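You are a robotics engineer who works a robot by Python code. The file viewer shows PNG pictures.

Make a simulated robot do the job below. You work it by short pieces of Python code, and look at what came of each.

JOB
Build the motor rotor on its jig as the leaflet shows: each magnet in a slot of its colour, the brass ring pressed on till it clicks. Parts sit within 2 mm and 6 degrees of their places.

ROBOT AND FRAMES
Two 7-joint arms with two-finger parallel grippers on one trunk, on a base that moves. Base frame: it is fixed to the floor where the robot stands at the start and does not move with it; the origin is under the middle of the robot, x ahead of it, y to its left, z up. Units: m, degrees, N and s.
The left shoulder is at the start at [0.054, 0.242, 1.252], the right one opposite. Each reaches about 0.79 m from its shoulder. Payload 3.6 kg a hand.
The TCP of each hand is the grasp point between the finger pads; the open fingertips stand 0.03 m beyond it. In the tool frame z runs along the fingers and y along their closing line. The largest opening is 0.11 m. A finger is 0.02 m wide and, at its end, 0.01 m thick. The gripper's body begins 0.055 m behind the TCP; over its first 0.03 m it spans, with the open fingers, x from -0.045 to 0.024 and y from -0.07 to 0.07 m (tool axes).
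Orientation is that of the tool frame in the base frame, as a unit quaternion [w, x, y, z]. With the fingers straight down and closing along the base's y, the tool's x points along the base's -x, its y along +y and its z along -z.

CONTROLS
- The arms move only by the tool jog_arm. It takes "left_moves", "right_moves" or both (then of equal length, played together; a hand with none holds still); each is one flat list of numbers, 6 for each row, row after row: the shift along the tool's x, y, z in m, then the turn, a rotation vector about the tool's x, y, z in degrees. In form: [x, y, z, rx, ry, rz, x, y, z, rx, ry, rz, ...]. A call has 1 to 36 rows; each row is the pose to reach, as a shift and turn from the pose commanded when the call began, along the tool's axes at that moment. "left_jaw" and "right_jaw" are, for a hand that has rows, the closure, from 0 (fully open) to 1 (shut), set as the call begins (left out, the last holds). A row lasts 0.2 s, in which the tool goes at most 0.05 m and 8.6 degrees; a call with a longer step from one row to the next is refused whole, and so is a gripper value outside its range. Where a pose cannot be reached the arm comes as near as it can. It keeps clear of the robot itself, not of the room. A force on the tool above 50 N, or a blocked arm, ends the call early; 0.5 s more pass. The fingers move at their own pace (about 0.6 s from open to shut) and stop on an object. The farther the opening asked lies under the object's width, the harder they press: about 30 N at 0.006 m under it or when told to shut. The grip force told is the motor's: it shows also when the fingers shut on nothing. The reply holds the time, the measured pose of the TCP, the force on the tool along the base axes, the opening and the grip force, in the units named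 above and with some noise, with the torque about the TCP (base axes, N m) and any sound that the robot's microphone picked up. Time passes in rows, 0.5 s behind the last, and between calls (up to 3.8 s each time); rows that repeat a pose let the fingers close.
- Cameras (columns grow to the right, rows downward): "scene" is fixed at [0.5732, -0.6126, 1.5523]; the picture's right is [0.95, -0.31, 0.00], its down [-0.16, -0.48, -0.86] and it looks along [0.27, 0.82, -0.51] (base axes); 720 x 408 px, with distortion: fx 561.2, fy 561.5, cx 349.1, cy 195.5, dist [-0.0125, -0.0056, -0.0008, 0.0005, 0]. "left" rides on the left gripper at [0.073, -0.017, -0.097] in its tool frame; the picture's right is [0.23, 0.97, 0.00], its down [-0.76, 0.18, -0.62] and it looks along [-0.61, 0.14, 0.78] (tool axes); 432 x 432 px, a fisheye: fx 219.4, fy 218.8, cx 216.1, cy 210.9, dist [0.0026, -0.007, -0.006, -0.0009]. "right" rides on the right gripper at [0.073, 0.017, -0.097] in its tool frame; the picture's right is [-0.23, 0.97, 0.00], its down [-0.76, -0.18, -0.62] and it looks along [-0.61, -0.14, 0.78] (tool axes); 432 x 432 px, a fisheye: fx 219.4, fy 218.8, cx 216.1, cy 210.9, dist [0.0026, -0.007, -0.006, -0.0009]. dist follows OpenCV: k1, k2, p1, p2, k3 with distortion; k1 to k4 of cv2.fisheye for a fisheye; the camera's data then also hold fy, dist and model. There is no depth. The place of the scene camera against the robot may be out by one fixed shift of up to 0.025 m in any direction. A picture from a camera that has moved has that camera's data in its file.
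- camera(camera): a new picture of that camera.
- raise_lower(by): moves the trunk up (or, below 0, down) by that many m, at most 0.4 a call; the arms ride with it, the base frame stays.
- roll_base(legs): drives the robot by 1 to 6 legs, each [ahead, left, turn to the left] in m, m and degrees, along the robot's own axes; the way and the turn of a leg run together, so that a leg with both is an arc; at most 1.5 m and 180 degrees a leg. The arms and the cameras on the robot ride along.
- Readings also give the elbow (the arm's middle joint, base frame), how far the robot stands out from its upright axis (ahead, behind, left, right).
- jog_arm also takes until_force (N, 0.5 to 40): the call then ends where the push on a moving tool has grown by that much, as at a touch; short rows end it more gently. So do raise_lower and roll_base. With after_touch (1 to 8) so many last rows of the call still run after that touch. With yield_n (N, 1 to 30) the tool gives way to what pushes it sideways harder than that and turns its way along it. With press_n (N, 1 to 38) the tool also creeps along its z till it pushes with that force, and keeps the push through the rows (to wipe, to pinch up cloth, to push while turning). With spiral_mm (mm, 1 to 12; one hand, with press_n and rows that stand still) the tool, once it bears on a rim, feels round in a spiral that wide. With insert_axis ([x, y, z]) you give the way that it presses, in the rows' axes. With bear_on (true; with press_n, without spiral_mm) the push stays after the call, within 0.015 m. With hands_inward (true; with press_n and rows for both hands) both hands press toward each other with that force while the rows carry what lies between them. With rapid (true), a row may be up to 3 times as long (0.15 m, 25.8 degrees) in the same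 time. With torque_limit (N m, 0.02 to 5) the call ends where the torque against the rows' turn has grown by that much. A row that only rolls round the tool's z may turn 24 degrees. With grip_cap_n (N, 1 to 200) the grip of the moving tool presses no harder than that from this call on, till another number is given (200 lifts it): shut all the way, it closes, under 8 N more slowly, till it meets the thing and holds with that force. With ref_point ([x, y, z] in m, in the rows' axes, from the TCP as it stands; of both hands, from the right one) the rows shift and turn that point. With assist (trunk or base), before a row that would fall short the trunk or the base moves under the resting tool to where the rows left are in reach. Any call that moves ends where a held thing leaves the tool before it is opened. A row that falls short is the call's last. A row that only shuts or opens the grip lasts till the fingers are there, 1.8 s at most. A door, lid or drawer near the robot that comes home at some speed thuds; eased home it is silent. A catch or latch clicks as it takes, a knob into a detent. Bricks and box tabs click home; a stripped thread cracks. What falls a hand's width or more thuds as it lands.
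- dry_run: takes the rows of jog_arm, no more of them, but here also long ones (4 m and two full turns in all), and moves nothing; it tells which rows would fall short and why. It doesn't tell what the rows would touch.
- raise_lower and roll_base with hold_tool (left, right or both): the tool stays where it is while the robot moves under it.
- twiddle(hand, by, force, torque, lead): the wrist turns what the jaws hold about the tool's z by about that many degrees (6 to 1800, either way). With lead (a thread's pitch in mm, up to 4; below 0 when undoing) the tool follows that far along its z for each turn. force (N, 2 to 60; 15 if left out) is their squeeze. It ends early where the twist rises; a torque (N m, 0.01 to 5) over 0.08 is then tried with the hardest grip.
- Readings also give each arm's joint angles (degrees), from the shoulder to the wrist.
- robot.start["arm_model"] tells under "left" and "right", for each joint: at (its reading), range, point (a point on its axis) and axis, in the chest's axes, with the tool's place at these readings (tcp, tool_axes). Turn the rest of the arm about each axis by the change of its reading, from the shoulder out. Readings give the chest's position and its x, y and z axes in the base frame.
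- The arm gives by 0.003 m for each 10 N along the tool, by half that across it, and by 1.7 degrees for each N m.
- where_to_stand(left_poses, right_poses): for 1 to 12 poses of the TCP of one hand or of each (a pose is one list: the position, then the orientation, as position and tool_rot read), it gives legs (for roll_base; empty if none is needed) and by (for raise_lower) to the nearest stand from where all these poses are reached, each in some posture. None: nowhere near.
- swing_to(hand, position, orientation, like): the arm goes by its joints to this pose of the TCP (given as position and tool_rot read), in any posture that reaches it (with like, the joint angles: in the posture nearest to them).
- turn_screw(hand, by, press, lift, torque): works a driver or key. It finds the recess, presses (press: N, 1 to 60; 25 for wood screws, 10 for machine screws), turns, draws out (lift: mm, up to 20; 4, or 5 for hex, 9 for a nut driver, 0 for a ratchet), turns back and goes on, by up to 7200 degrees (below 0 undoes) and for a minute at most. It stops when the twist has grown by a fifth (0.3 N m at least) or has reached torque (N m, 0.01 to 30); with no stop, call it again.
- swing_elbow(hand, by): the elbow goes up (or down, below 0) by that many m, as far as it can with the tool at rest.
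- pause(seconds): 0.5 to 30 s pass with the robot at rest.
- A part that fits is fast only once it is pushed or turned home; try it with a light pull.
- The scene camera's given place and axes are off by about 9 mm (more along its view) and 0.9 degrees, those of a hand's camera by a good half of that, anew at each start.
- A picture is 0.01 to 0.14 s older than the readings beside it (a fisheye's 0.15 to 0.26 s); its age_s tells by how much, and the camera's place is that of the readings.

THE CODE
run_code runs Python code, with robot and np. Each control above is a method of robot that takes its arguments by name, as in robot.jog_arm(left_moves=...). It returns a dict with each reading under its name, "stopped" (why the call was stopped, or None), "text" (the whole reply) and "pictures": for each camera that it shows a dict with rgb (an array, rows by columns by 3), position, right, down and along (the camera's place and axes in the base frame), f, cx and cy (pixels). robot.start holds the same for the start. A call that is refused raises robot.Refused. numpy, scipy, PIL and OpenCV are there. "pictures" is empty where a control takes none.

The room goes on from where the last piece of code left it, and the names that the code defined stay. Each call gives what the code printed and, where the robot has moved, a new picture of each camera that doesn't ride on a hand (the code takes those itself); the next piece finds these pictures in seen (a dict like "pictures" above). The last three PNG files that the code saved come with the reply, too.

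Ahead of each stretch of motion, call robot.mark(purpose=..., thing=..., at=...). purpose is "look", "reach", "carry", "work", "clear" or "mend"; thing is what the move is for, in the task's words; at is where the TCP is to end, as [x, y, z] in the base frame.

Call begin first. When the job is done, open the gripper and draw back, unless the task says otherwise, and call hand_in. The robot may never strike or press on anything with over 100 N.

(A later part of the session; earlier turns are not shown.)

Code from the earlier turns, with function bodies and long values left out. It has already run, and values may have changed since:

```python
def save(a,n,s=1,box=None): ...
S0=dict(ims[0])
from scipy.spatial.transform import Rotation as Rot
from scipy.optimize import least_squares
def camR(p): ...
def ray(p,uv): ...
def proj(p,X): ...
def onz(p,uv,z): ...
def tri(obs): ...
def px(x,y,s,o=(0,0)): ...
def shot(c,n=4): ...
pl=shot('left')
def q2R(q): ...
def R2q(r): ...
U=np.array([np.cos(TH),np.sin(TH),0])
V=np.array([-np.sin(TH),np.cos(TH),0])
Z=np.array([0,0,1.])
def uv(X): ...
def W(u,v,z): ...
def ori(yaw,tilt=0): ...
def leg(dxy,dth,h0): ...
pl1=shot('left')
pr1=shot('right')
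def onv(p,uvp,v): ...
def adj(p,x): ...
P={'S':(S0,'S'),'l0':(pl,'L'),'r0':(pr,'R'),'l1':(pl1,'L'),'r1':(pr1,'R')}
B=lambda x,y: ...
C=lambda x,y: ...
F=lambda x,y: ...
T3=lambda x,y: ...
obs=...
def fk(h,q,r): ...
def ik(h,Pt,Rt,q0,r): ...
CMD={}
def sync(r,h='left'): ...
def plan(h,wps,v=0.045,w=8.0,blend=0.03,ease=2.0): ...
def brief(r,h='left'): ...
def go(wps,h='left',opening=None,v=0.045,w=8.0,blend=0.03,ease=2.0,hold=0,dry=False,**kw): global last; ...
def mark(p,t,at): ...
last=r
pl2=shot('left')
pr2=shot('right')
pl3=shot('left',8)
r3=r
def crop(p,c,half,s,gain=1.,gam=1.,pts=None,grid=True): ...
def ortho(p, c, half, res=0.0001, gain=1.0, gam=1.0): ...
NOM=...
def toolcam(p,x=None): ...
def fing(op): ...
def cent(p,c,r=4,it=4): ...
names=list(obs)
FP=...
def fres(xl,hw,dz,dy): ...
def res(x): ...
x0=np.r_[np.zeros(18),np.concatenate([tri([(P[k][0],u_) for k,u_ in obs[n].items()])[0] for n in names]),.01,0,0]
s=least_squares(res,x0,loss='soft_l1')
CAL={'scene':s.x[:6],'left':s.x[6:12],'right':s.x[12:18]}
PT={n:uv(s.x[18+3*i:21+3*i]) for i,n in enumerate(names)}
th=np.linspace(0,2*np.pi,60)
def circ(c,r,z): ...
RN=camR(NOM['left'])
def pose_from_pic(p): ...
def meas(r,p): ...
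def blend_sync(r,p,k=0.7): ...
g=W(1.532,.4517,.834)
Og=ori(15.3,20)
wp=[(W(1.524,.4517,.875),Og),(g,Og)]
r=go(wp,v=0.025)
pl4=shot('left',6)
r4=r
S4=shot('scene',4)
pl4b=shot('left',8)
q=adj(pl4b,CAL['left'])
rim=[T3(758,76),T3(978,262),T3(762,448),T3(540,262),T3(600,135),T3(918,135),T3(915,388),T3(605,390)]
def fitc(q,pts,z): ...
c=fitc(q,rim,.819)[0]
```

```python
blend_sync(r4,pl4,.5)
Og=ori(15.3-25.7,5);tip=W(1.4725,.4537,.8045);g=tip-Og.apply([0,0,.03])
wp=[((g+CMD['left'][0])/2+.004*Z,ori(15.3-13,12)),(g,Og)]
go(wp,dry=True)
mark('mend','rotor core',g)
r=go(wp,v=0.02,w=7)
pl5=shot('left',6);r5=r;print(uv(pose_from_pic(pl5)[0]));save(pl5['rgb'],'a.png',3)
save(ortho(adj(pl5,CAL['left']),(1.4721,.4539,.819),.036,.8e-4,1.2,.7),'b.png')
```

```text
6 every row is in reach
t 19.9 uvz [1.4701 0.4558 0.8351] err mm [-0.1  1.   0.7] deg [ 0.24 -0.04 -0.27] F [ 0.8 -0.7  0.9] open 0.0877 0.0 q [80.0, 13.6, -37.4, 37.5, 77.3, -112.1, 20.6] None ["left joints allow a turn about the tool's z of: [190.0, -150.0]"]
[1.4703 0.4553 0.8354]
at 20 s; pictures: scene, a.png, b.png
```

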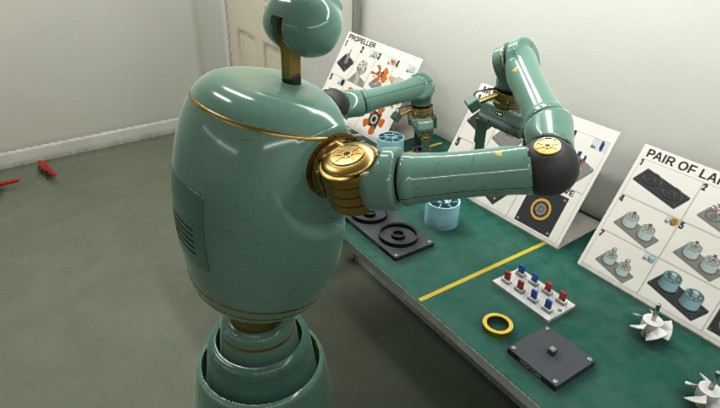

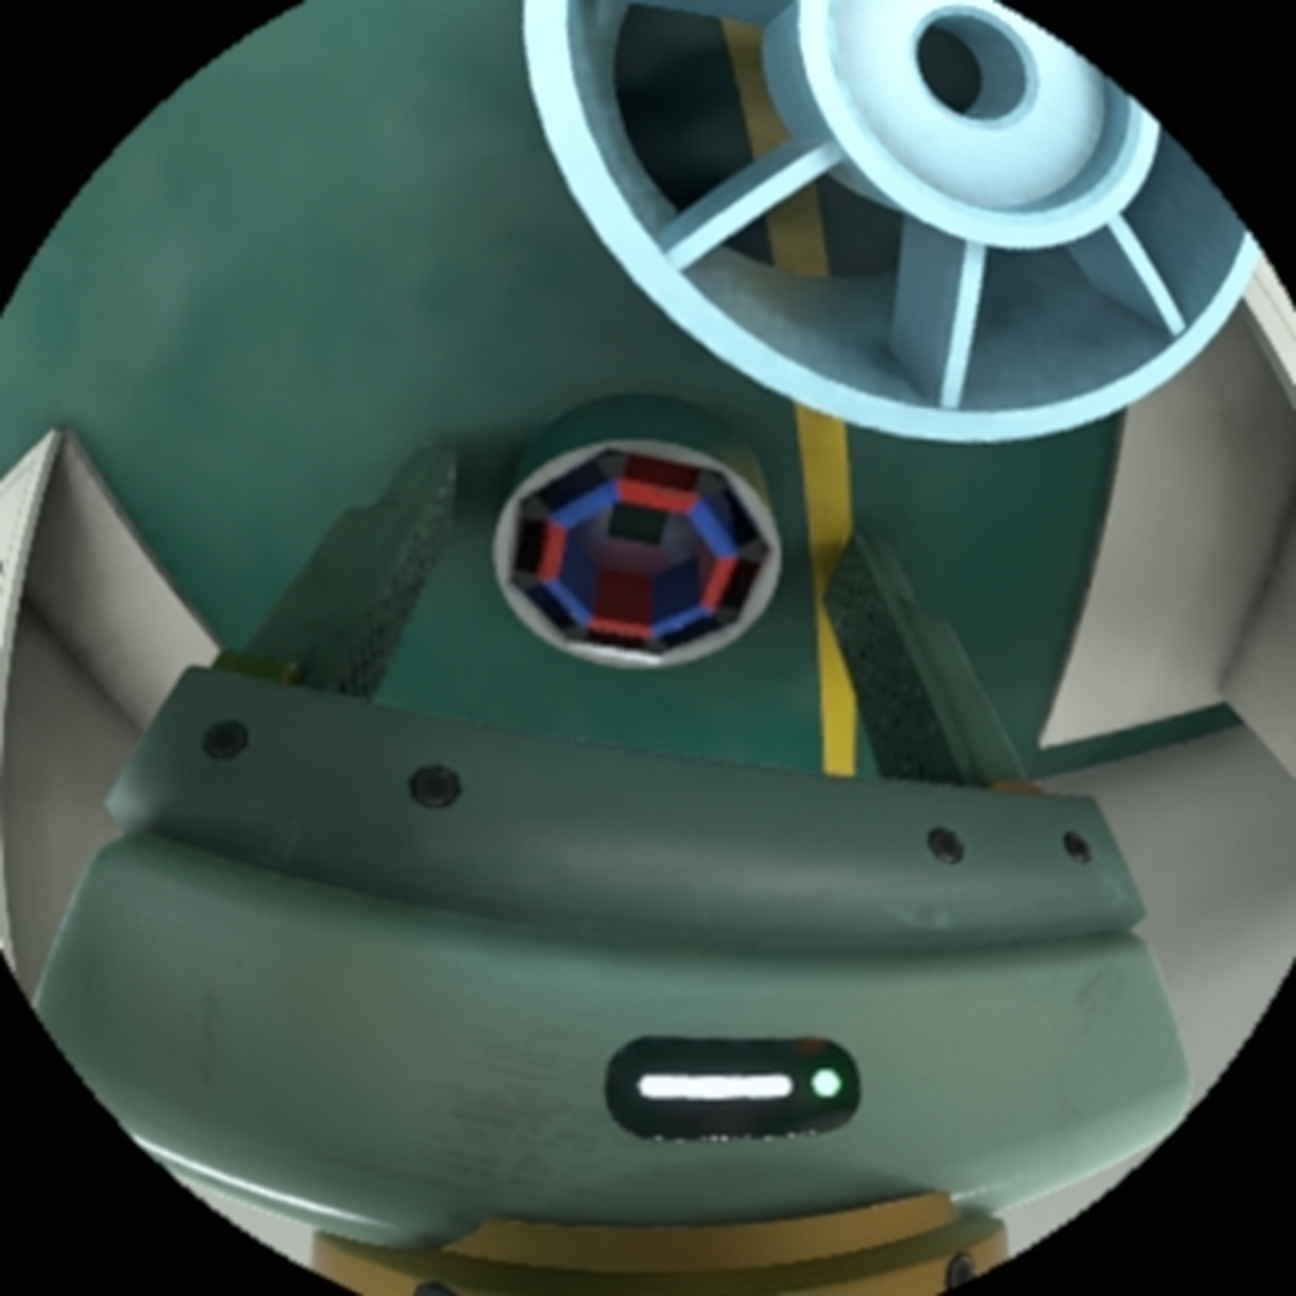

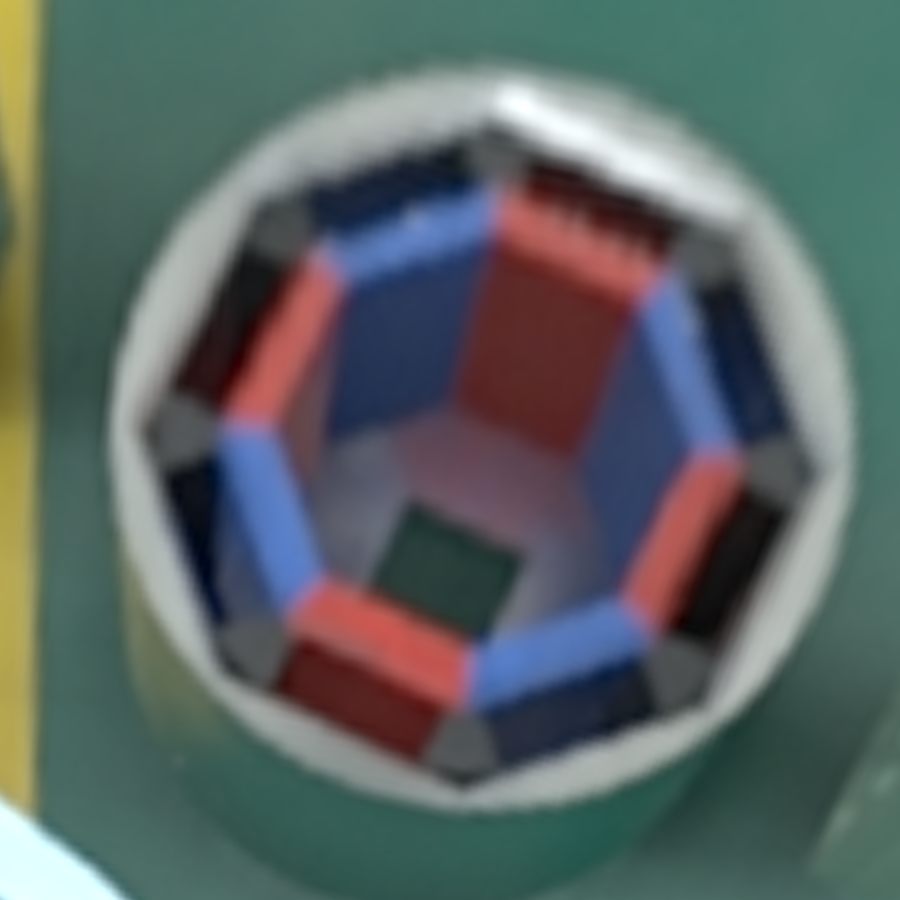

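```python
g2=g-0.0025*V
mark('reach','rotor core',g2)
r=go([(g2,Og)],opening=0,grip_cap_n=30,hold=2)
pl6=shot('left',6);r6=r
if abs(r['left_opening']-.058)<.004:
    carry=W(1.203,.205,.95)
    wp=[(W(1.462,.452,.95),Og),(W(1.33,.41,.955),ori(3,5)),(carry,ori(15.3,5))]
    go(wp,dry=True,blend=.04)
    mark('carry','rotor core',carry)
    r=go(wp,blend=.04)
    pl7=shot('left',6);r7=r
    save(np.hstack([crop(pl6,(213,180),70,5,1.2,.8),crop(pl7,(213,180),70,5,1.2,.8)]),'a.png');save(pl7['rgb'],'b.png',2.5)
```

```text
t 20.9 uvz [1.4705 0.4539 0.8347] err mm [0.3 1.5 0.3] deg [ 0.21  0.22 -0.28] F [-0.3  0.2 -0.1] open 0.0572 29.8 q [80.4, 13.1, -37.5, 36.4, 77.2, -111.9, 20.4] None ["left joints allow a turn about the tool's z of: [190.0, -150.0]"]
13 every row is in reach
t 23.9 uvz [1.2037 0.2063 0.952 ] err mm [0.7 1.3 2. ] deg [-0.04  0.38 -0.11] F [-0.1 -0.2 -1. ] open 0.0572 29.7 q [96.0, 14.8, -77.7, 110.8, 129.0, -128.6, 139.8] None ["left joints allow a turn about the tool's z of: [330.0, -100.0]"]
at 24 s; pictures: scene, a.png, b.png
```

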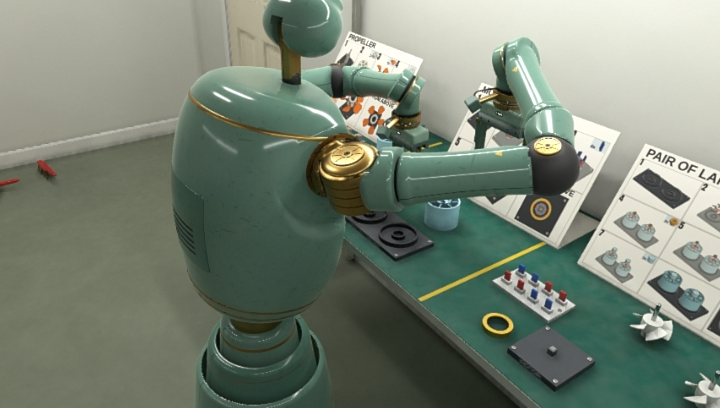

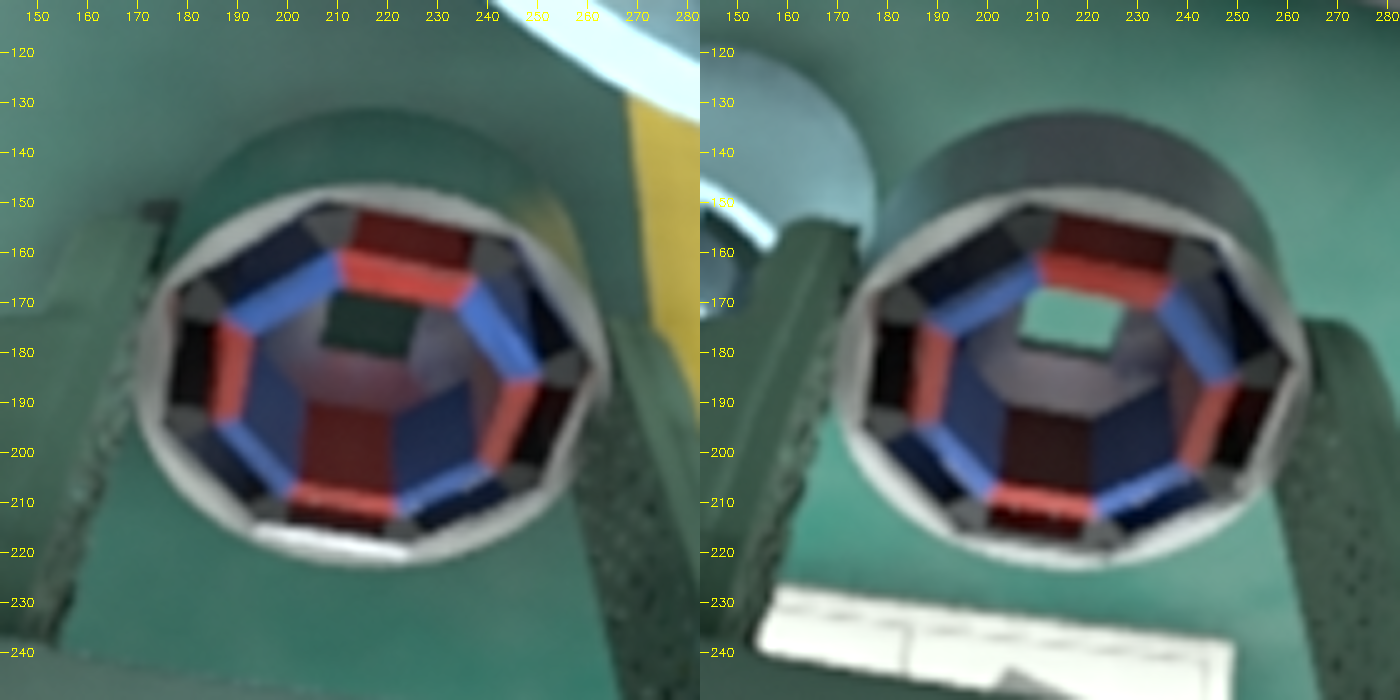

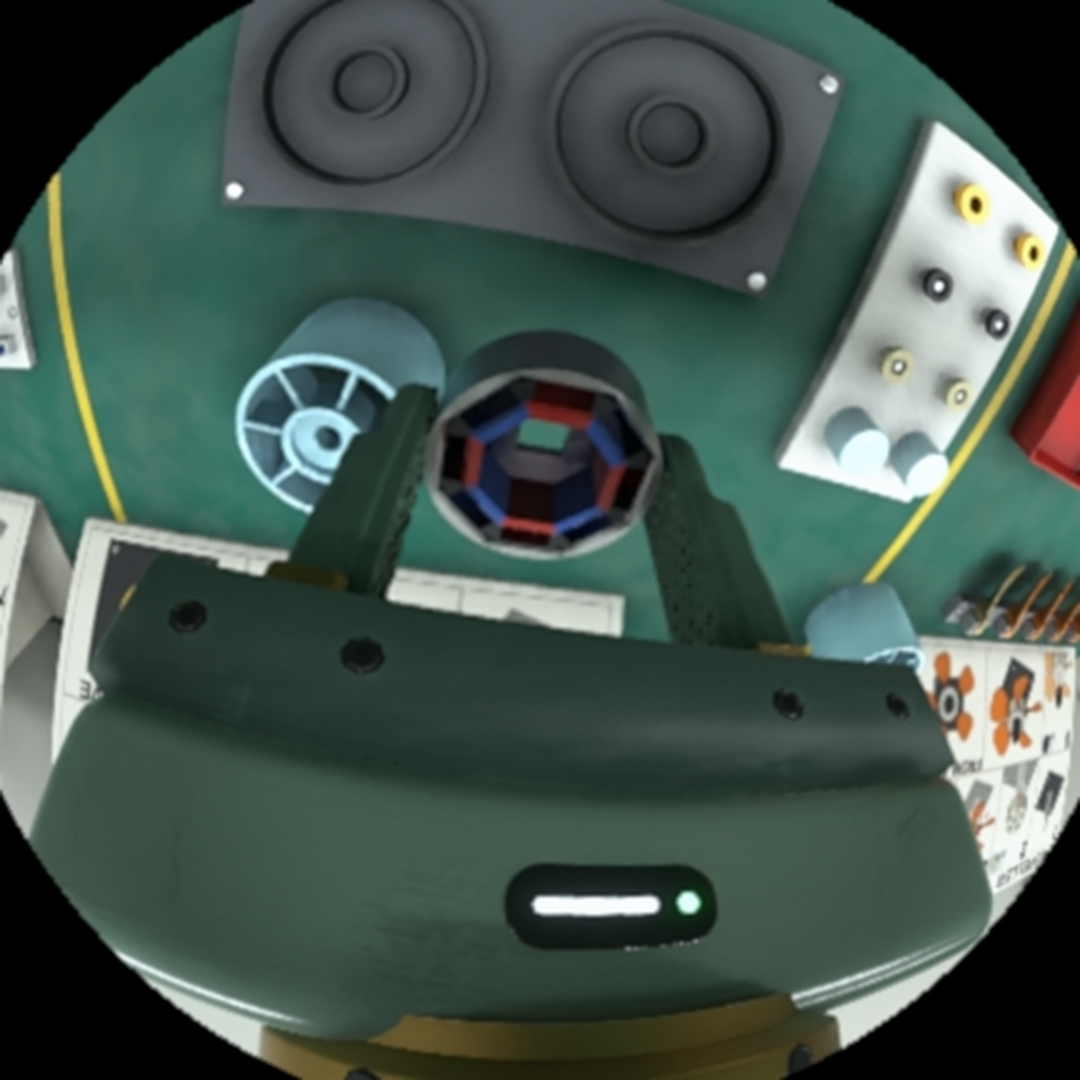

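```python
b=uv([*last['robot x, y, heading'][:2],0]);print(b)
mark('carry','rotor core',W(1.124,-.338,.95))
r=robot.roll_base(legs=[[float(0.70-b[0]),float(-0.35-b[1]),0]]);last=r;print(r['text'])
pl8=shot('left',6);pr8=shot('right',4);r8=r
CMD['left']=meas(r8,pl8);print(uv(CMD['left'][0]))
save(pl8['rgb'],'a.png',3);save(pr8['rgb'],'b.png',2.5)
```

```text
[0.7793 0.1932 0.    ]
clock: 27.7
left_position: [1.1734, -0.024, 0.9505]
left_tool_rot: [0.04, -0.132, 0.99, 0.005]
left_ft_force: [-0.9, 0.1, -1.1]
left_torque: [-0.01, -0.02, 0.01]
left_opening: 0.0572
left_grasp_force: 30.2
left_joint angles: [95.9, 14.9, -77.7, 110.8, 128.9, -128.6, 139.8]
left_elbow: [1.0781, 0.2409, 1.0824]
right_position: [1.2782, -0.2561, 1.0722]
right_tool_rot: [-0.001, -0.134, 0.991, 0.0]
right_ft_force: [-0.2, 0.4, 0.1]
right_torque: [-0.02, -0.02, 0.0]
right_opening: 0.1099
right_grasp_force: 0.0
right_joint angles: [119.2, 51.5, -82.8, 109.1, -122.4, 133.5, -168.7]
right_elbow: [1.1869, -0.5196, 1.1752]
trunk travel left (down, up): [-0.229, 0.534]
robot x, y, heading: [0.7665, -0.1495, 15.9]
stands out: [0.52, 0.293, 0.354, 0.535]
chest position: [0.8427, -0.1266, 1.116]
chest axes: [[0.9401, 0.2611, -0.2193], [-0.2678, 0.9635, -0.0007], [0.2111, 0.0594, 0.9757]]
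[ 1.1251 -0.333   0.9507]
at 28 s; pictures: scene, a.png, b.png
```

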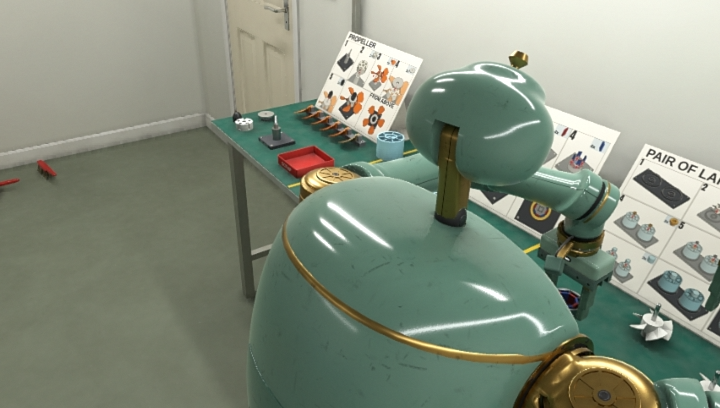

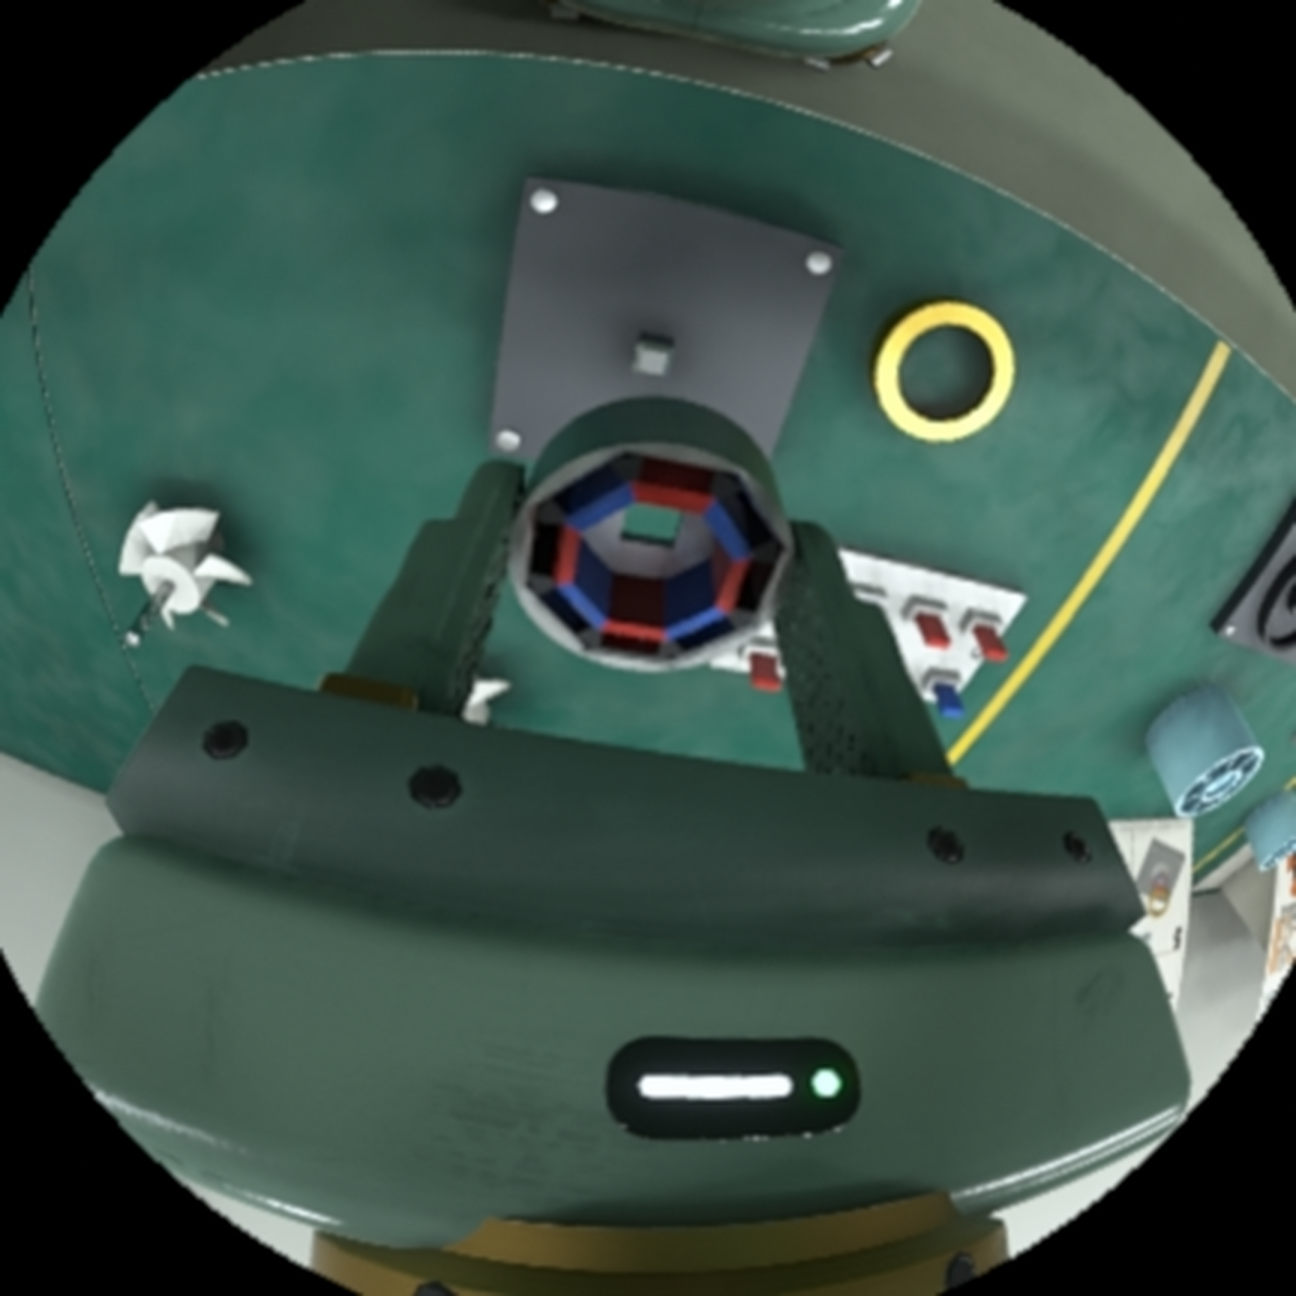

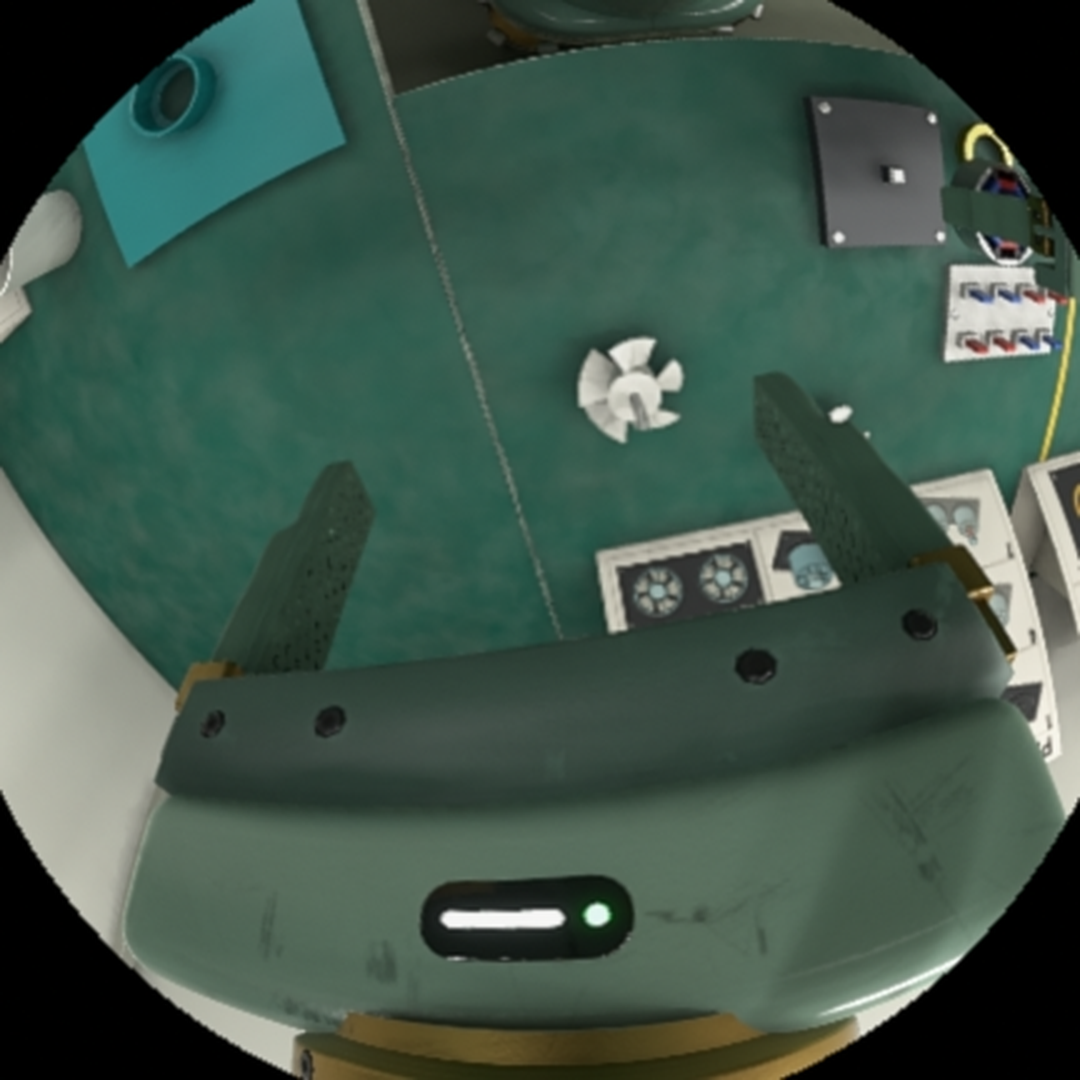

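```python
from scipy.ndimage import map_coordinates, gaussian_filter, spline_filter
def prep(p):
    if '_sp' not in p:
        a=np.asarray(p['rgb'],float);p['_sp']=[spline_filter(gaussian_filter(a[...,k],.4)) for k in range(3)]
    return p['_sp']
def findedges(p,q,n,rng):
    ts=np.arange(-rng-.3,rng+.301,.1);xy=q[:,None,:]+ts[None,:,None]*n[:,None,:]
    v=np.stack([map_coordinates(c,[xy[...,1],xy[...,0]],order=3,prefilter=False) for c in prep(p)],-1)
    g=np.linalg.norm(v[:,6:]-v[:,:-6],axis=2)/.6;t=ts[3:-3]
    lm=np.zeros_like(g,bool);lm[:,1:-1]=(g[:,1:-1]>=g[:,:-2])&(g[:,1:-1]>g[:,2:])
    sc=g*lm*np.exp(-.5*(t/(rng*.7))**2);i=sc.argmax(1);k=np.arange(len(q))
    return q+t[i][:,None]*n,g[k,i]*lm[k,i]
def edgefit(ps,model,x0,prior=None,rngs=(2.5,1.8,1.2,1.0),gmin=5,sig=.25):
    # model(x)->list per picture of (X,T): points and tangents in that picture's frame
    x=np.array(x0,float)
    for rng in rngs:
        E=[]
        for p,m in zip(ps,model(x)):
            X,T=m[:2];q=proj(p,X);t=proj(p,X+1e-4*T)-q;t/=np.linalg.norm(t,axis=1)[:,None]+1e-12;n=np.c_[-t[:,1],t[:,0]]
            e,g=findedges(p,q,n,rng);w=np.clip(g/(3*gmin),0,1)*(g>gmin)
            if len(m)>2: w=w*m[2]
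            E.append((e,n,w))
        def f(x):
            o=[((proj(p,m[0])-e)*n).sum(1)*w/sig for p,m,(e,n,w) in zip(ps,model(x),E)]
            if prior: o.append(np.atleast_1d(prior(x)))
            return np.concatenate(o)
        s=least_squares(f,x,loss='soft_l1',x_scale='jac');x=s.x
    ww=np.concatenate([e[2] for e in E]);rr=s.fun[:len(ww)][ww>0]*sig/ww[ww>0]
    return x,(round(float(np.median(np.abs(rr))),2),int((ww>0).sum()),len(ww))
def seg(a,b,n,m=.12):
    a=np.array(a,float);b=np.array(b,float);t=np.linspace(m,1-m,n)[:,None];d=(b-a)/np.linalg.norm(b-a)
    return a+t*(b-a),np.repeat(d[None],n,0)
def pol(r,a,z): return np.array([r*np.cos(np.radians(a)),r*np.sin(np.radians(a)),z])
C8=np.cos(np.pi/8)
def core_edges(G,cam):
    # mm; red slots on x,y axes; cam = camera in the core frame
    Rr,a1,dep,hs,H,zr=G;S=[];w=[]
    a=np.arange(0,360,7.5);S.append((np.array([pol(Rr,k,zr) for k in a]),np.array([pol(1,k+90,0) for k in a])));w.append(np.ones(48))
    az=np.degrees(np.arctan2(cam[1],cam[0]))
    S.append((np.array([pol(Rr,k,-H) for k in a]),S[0][1]));w.append(1.*(np.cos(np.radians(a-az))>max(.75,Rr/np.hypot(*cam[:2])+.15)))
    def vis(X):
        Y=X+(cam-X)*((0-X[:,2])/(cam[2]-X[:,2]))[:,None];return 1.*(np.hypot(Y[:,0],Y[:,1])<a1-1)
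    for k in range(8):
        b=k*45+22.5
        S.append(seg(pol(a1/C8,b,0),pol(a1/C8,b+45,0),6));w.append(np.ones(6))
        S.append(seg(pol(17.5,b,0),pol(19.7,b,0),3));w.append(np.ones(3))
        S.append(seg(pol(a1/C8,b,-dep),pol(a1/C8,b+45,-dep),6));w.append(vis(S[-1][0]))
        S.append(seg(pol(a1/C8,b,0),pol(a1/C8,b,-dep),5));w.append(vis(S[-1][0]))
    for k in range(4):
        S.append(seg(pol(hs*2**.5,45+90*k,-dep),pol(hs*2**.5,135+90*k,-dep),5));w.append(vis(S[-1][0]))
    return np.vstack([s[0] for s in S]),np.vstack([s[1] for s in S]),np.concatenate(w)
def placed(fn,G,t,Rm,p):
    X,T,w=fn(G,Rm.inv().apply(np.array(p['position'])-t)*1000);return t+Rm.apply(X/1000),Rm.apply(T),w
def rz(a): return Rot.from_euler('z',a,degrees=True)
def pose6(x): return W(*(np.array(x[:3])/1000)),rz(15.3)*Rot.from_euler('zxy',[x[5],x[3],x[4]],degrees=True)
def cal(p): prep(p);return adj(p,CAL['left'])
ps=[cal(pl4b),cal(pl5)]
G0=np.array([29.5,15.7,17,6.1,21,0])
x0=np.r_[1472.4,453.7,819,0,0,-25.7,1473.1,451.4,819,0,0,-25.7,G0]
mod=lambda x:[placed(core_edges,x[12:],*pose6(x[6*i:6*i+6]),p) for i,p in enumerate(ps)]
x,e=edgefit(ps,mod,x0,lambda x:(x[12]-29.5)/.001);print(x.reshape(3,6),e);GC=x[12:];XC45=x
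def ov(p,m,col=(255,255,0)): return [(q,col) for q in proj(p,m[0][m[2]>0] if len(m)>2 else m[0])]
m=mod(x);save(np.hstack([crop(ps[0],(253,87),80,5,1.2,.7,ov(ps[0],m[0])),crop(ps[1],(213,178),50,8,1.2,.7,ov(ps[1],m[1]))]),'a.png')
save(np.hstack([crop(pl8,(217,118),14,25,1.2,.8),ortho(cal(pl8),(1.1244,-.3404,.824),.014,.4e-4),crop(pr8,(357,70),14,25,1.2,.8)]),'b.png')
```

```text
[[1471.929   453.7911  819.8042   -0.374     0.0006  -25.629 ]
 [1472.5395  451.4029  819.4264    0.1734    0.6736  -26.0188]
 [  29.5      15.5203   17.8423    6.2493   21.4258    0.076 ]] (0.1, 350, 552)
at 28 s; pictures: a.png
```

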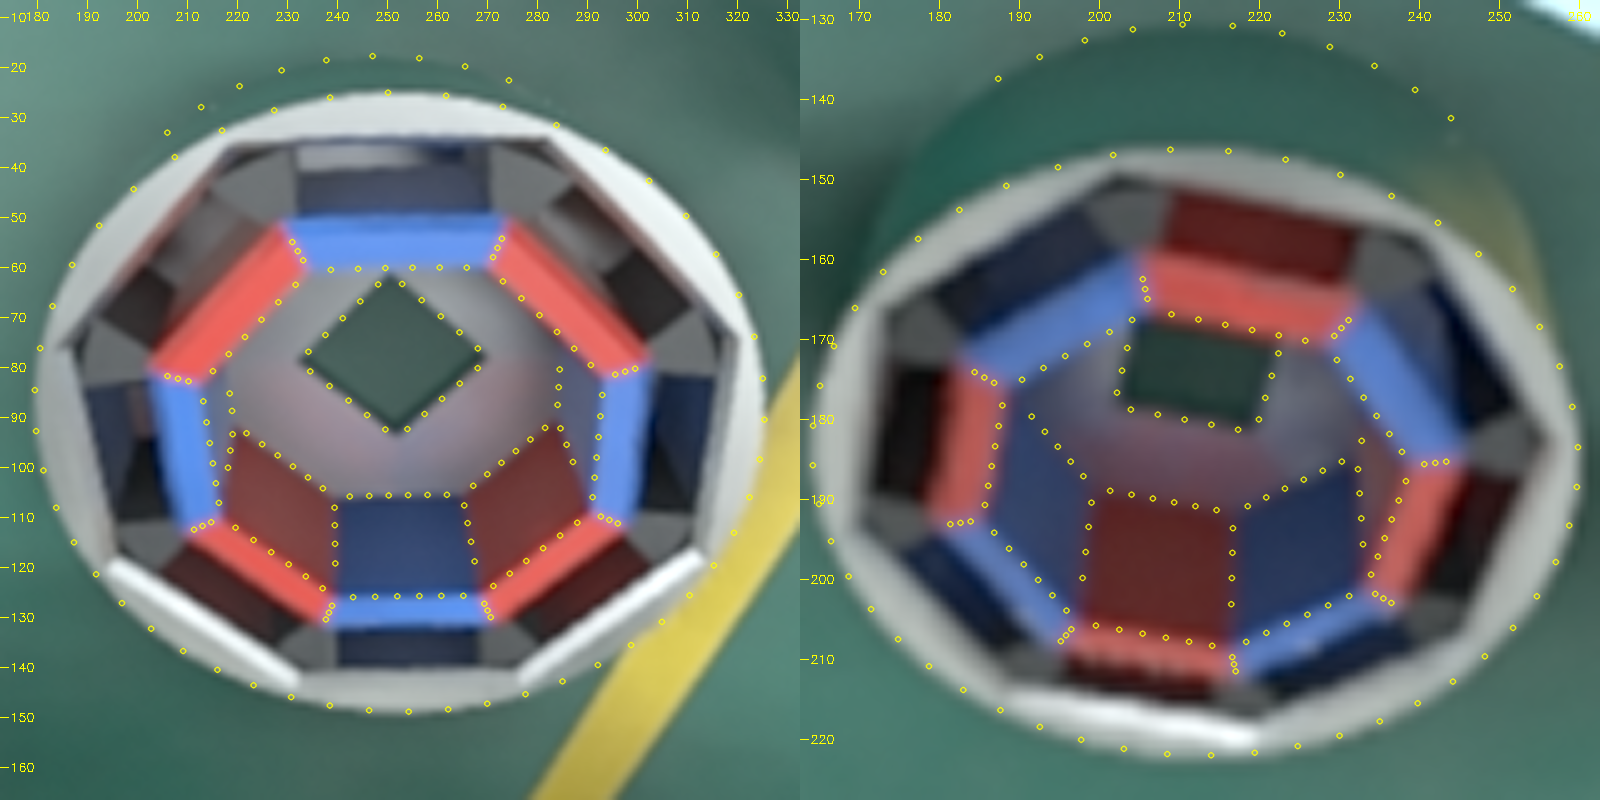

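```python
def fitcore(p,x0,**k):
    return edgefit([p],lambda x:[placed(core_edges,GC,*pose6(x),p)],x0,**k)
def intool(p,x):
    a,Ra=pose_from_pic(p);t,Rm=pose6(x);return Ra.inv().apply(t-a),Ra.inv()*Rm
def to6(t,Rm):
    e=(rz(-15.3)*Rm).as_euler('zxy',degrees=True);return np.r_[uv(t)*1000,e[1],e[2],e[0]]
x6,e=fitcore(cal(pl6),[1473.5,453,819.4,0,0,-26],rngs=(4,3,2,1.2,1));print(x6,e);ti,Ri=intool(pl6,x6);print(ti*1000)
for p in (pl7,pl8):
    a,Ra=pose_from_pic(p);x,e=fitcore(cal(p),to6(a+Ra.apply(ti),Ra*Ri));ti,Ri=intool(p,x);print(x,e,ti*1000)
save(np.hstack([crop(pl8,(217,118),14,20,1.2,.8),ortho(cal(pl8),(1.1244,-.3404,.824),.014,.5e-4),crop(pr8,(357,70),14,20,1.2,.8)]),'b.png')
save(ortho(cal(pl8),(1.1244,-.3404,.811),.07,1.4e-4),'a.png')
print(uv(onz(cal(pl8),[cent(pl8,T3(*c),6) for c in ((819,263),(543,201),(508,440))],.813)))
```

```text
[1472.7906  450.9851  818.4374    0.0354    0.3518  -25.3014] (0.11, 167, 276)
[-1.9993  0.4743 16.1527]
[1205.563   205.5974  935.0338   -0.2036   -0.0304    0.3443] (0.11, 171, 276) [-2.3116  0.4922 16.2412]
[1128.4696 -332.7453  934.7819   -0.2347   -0.2381    0.3693] (0.12, 167, 276) [-2.3574  0.4935 16.3898]
[[ 1.0761 -0.2879  0.813 ]
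 [ 1.0765 -0.382   0.813 ]
 [ 1.1694 -0.3818  0.813 ]]
at 28 s; pictures: b.png, a.png
```

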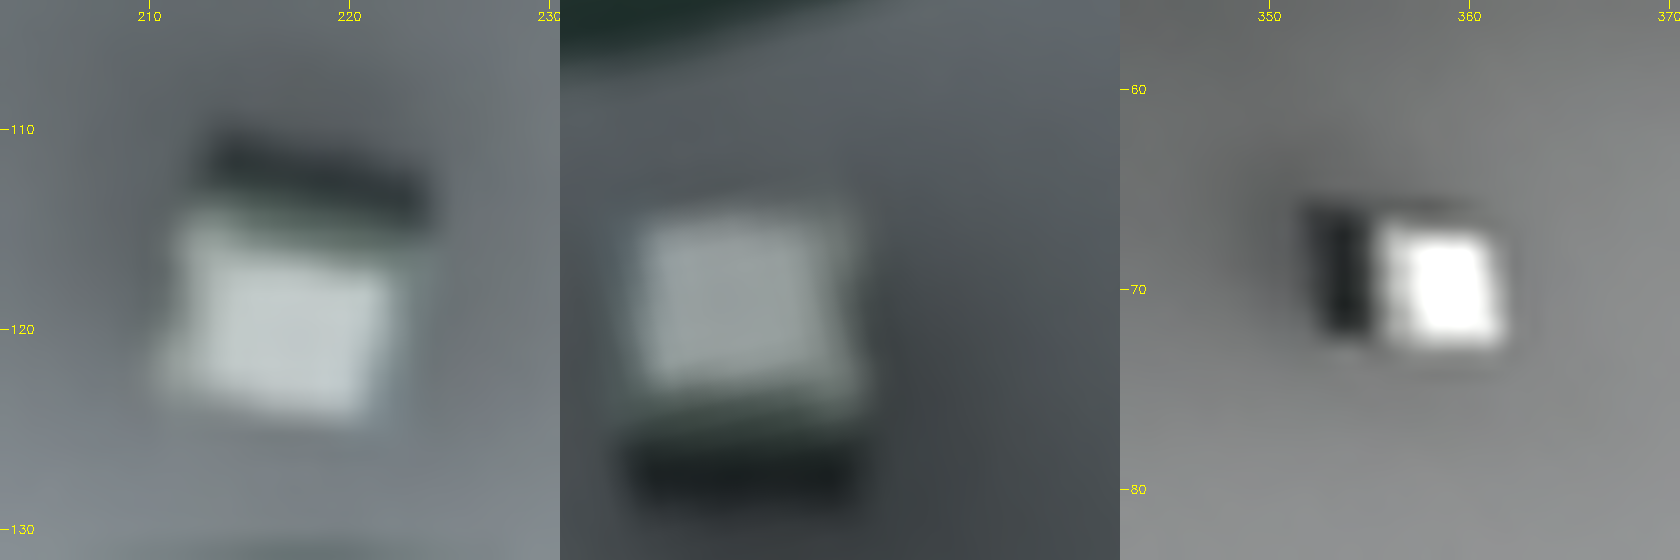

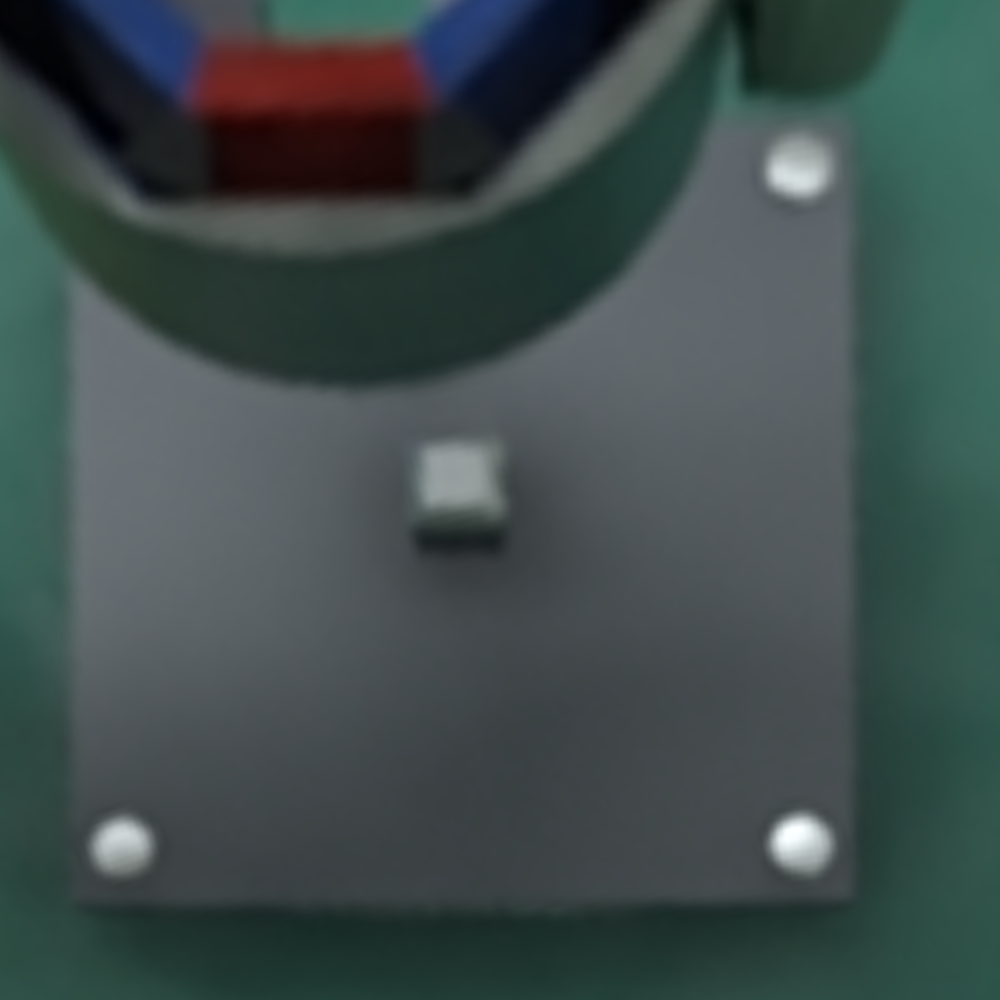

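```python
def tool_for(t,Rm,ti,Ri):
    Ra=Rm*Ri.inv();return t-Ra.apply(ti),Ra
tiC,RiC=ti,Ri
d8=CMD['left'][0]-pose_from_pic(pl8)[0];print(uv(d8))
Pt,Ot=tool_for(W(1.1233,-.335,.851),rz(15.4),tiC,RiC);Pt=Pt+d8
mark('carry','rotor core',Pt-0.02*Z)
r=go([(Pt,Ot)],v=0.03)
pl9=shot('left',6);pr9=shot('right',4);r9=r
a,Ra=pose_from_pic(pl9);print(uv(a));x9,e=fitcore(cal(pl9),to6(a+Ra.apply(ti),Ra*Ri));print(x9,e)
save(pl9['rgb'],'a.png',3);save(ortho(cal(pl9),(1.1233,-.335,.811),.07,1.4e-4),'b.png');save(crop(pr9,(360,75),45,10,1.2,.8),'c.png')
```

```text
[ 0.0003  0.0002 -0.0002]
t 29.0 uvz [ 1.1203 -0.3357  0.8669] err mm [ 0.3 -0.4 -0. ] deg [-0.19 -0.08 -0.16] F [-0.4  0.3 -1.5] open 0.0572 29.9 q [82.6, 14.8, -80.1, 110.7, 113.2, -126.2, 135.5] None ["left joints allow a turn about the tool's z of: [320.0, -40.0]"]
[ 1.121  -0.3369  0.8661]
[1124.5753 -336.4181  850.0695    0.011     0.0912   -0.0595] (0.12, 159, 276)
at 29 s; pictures: scene, a.png, b.png, c.png
```

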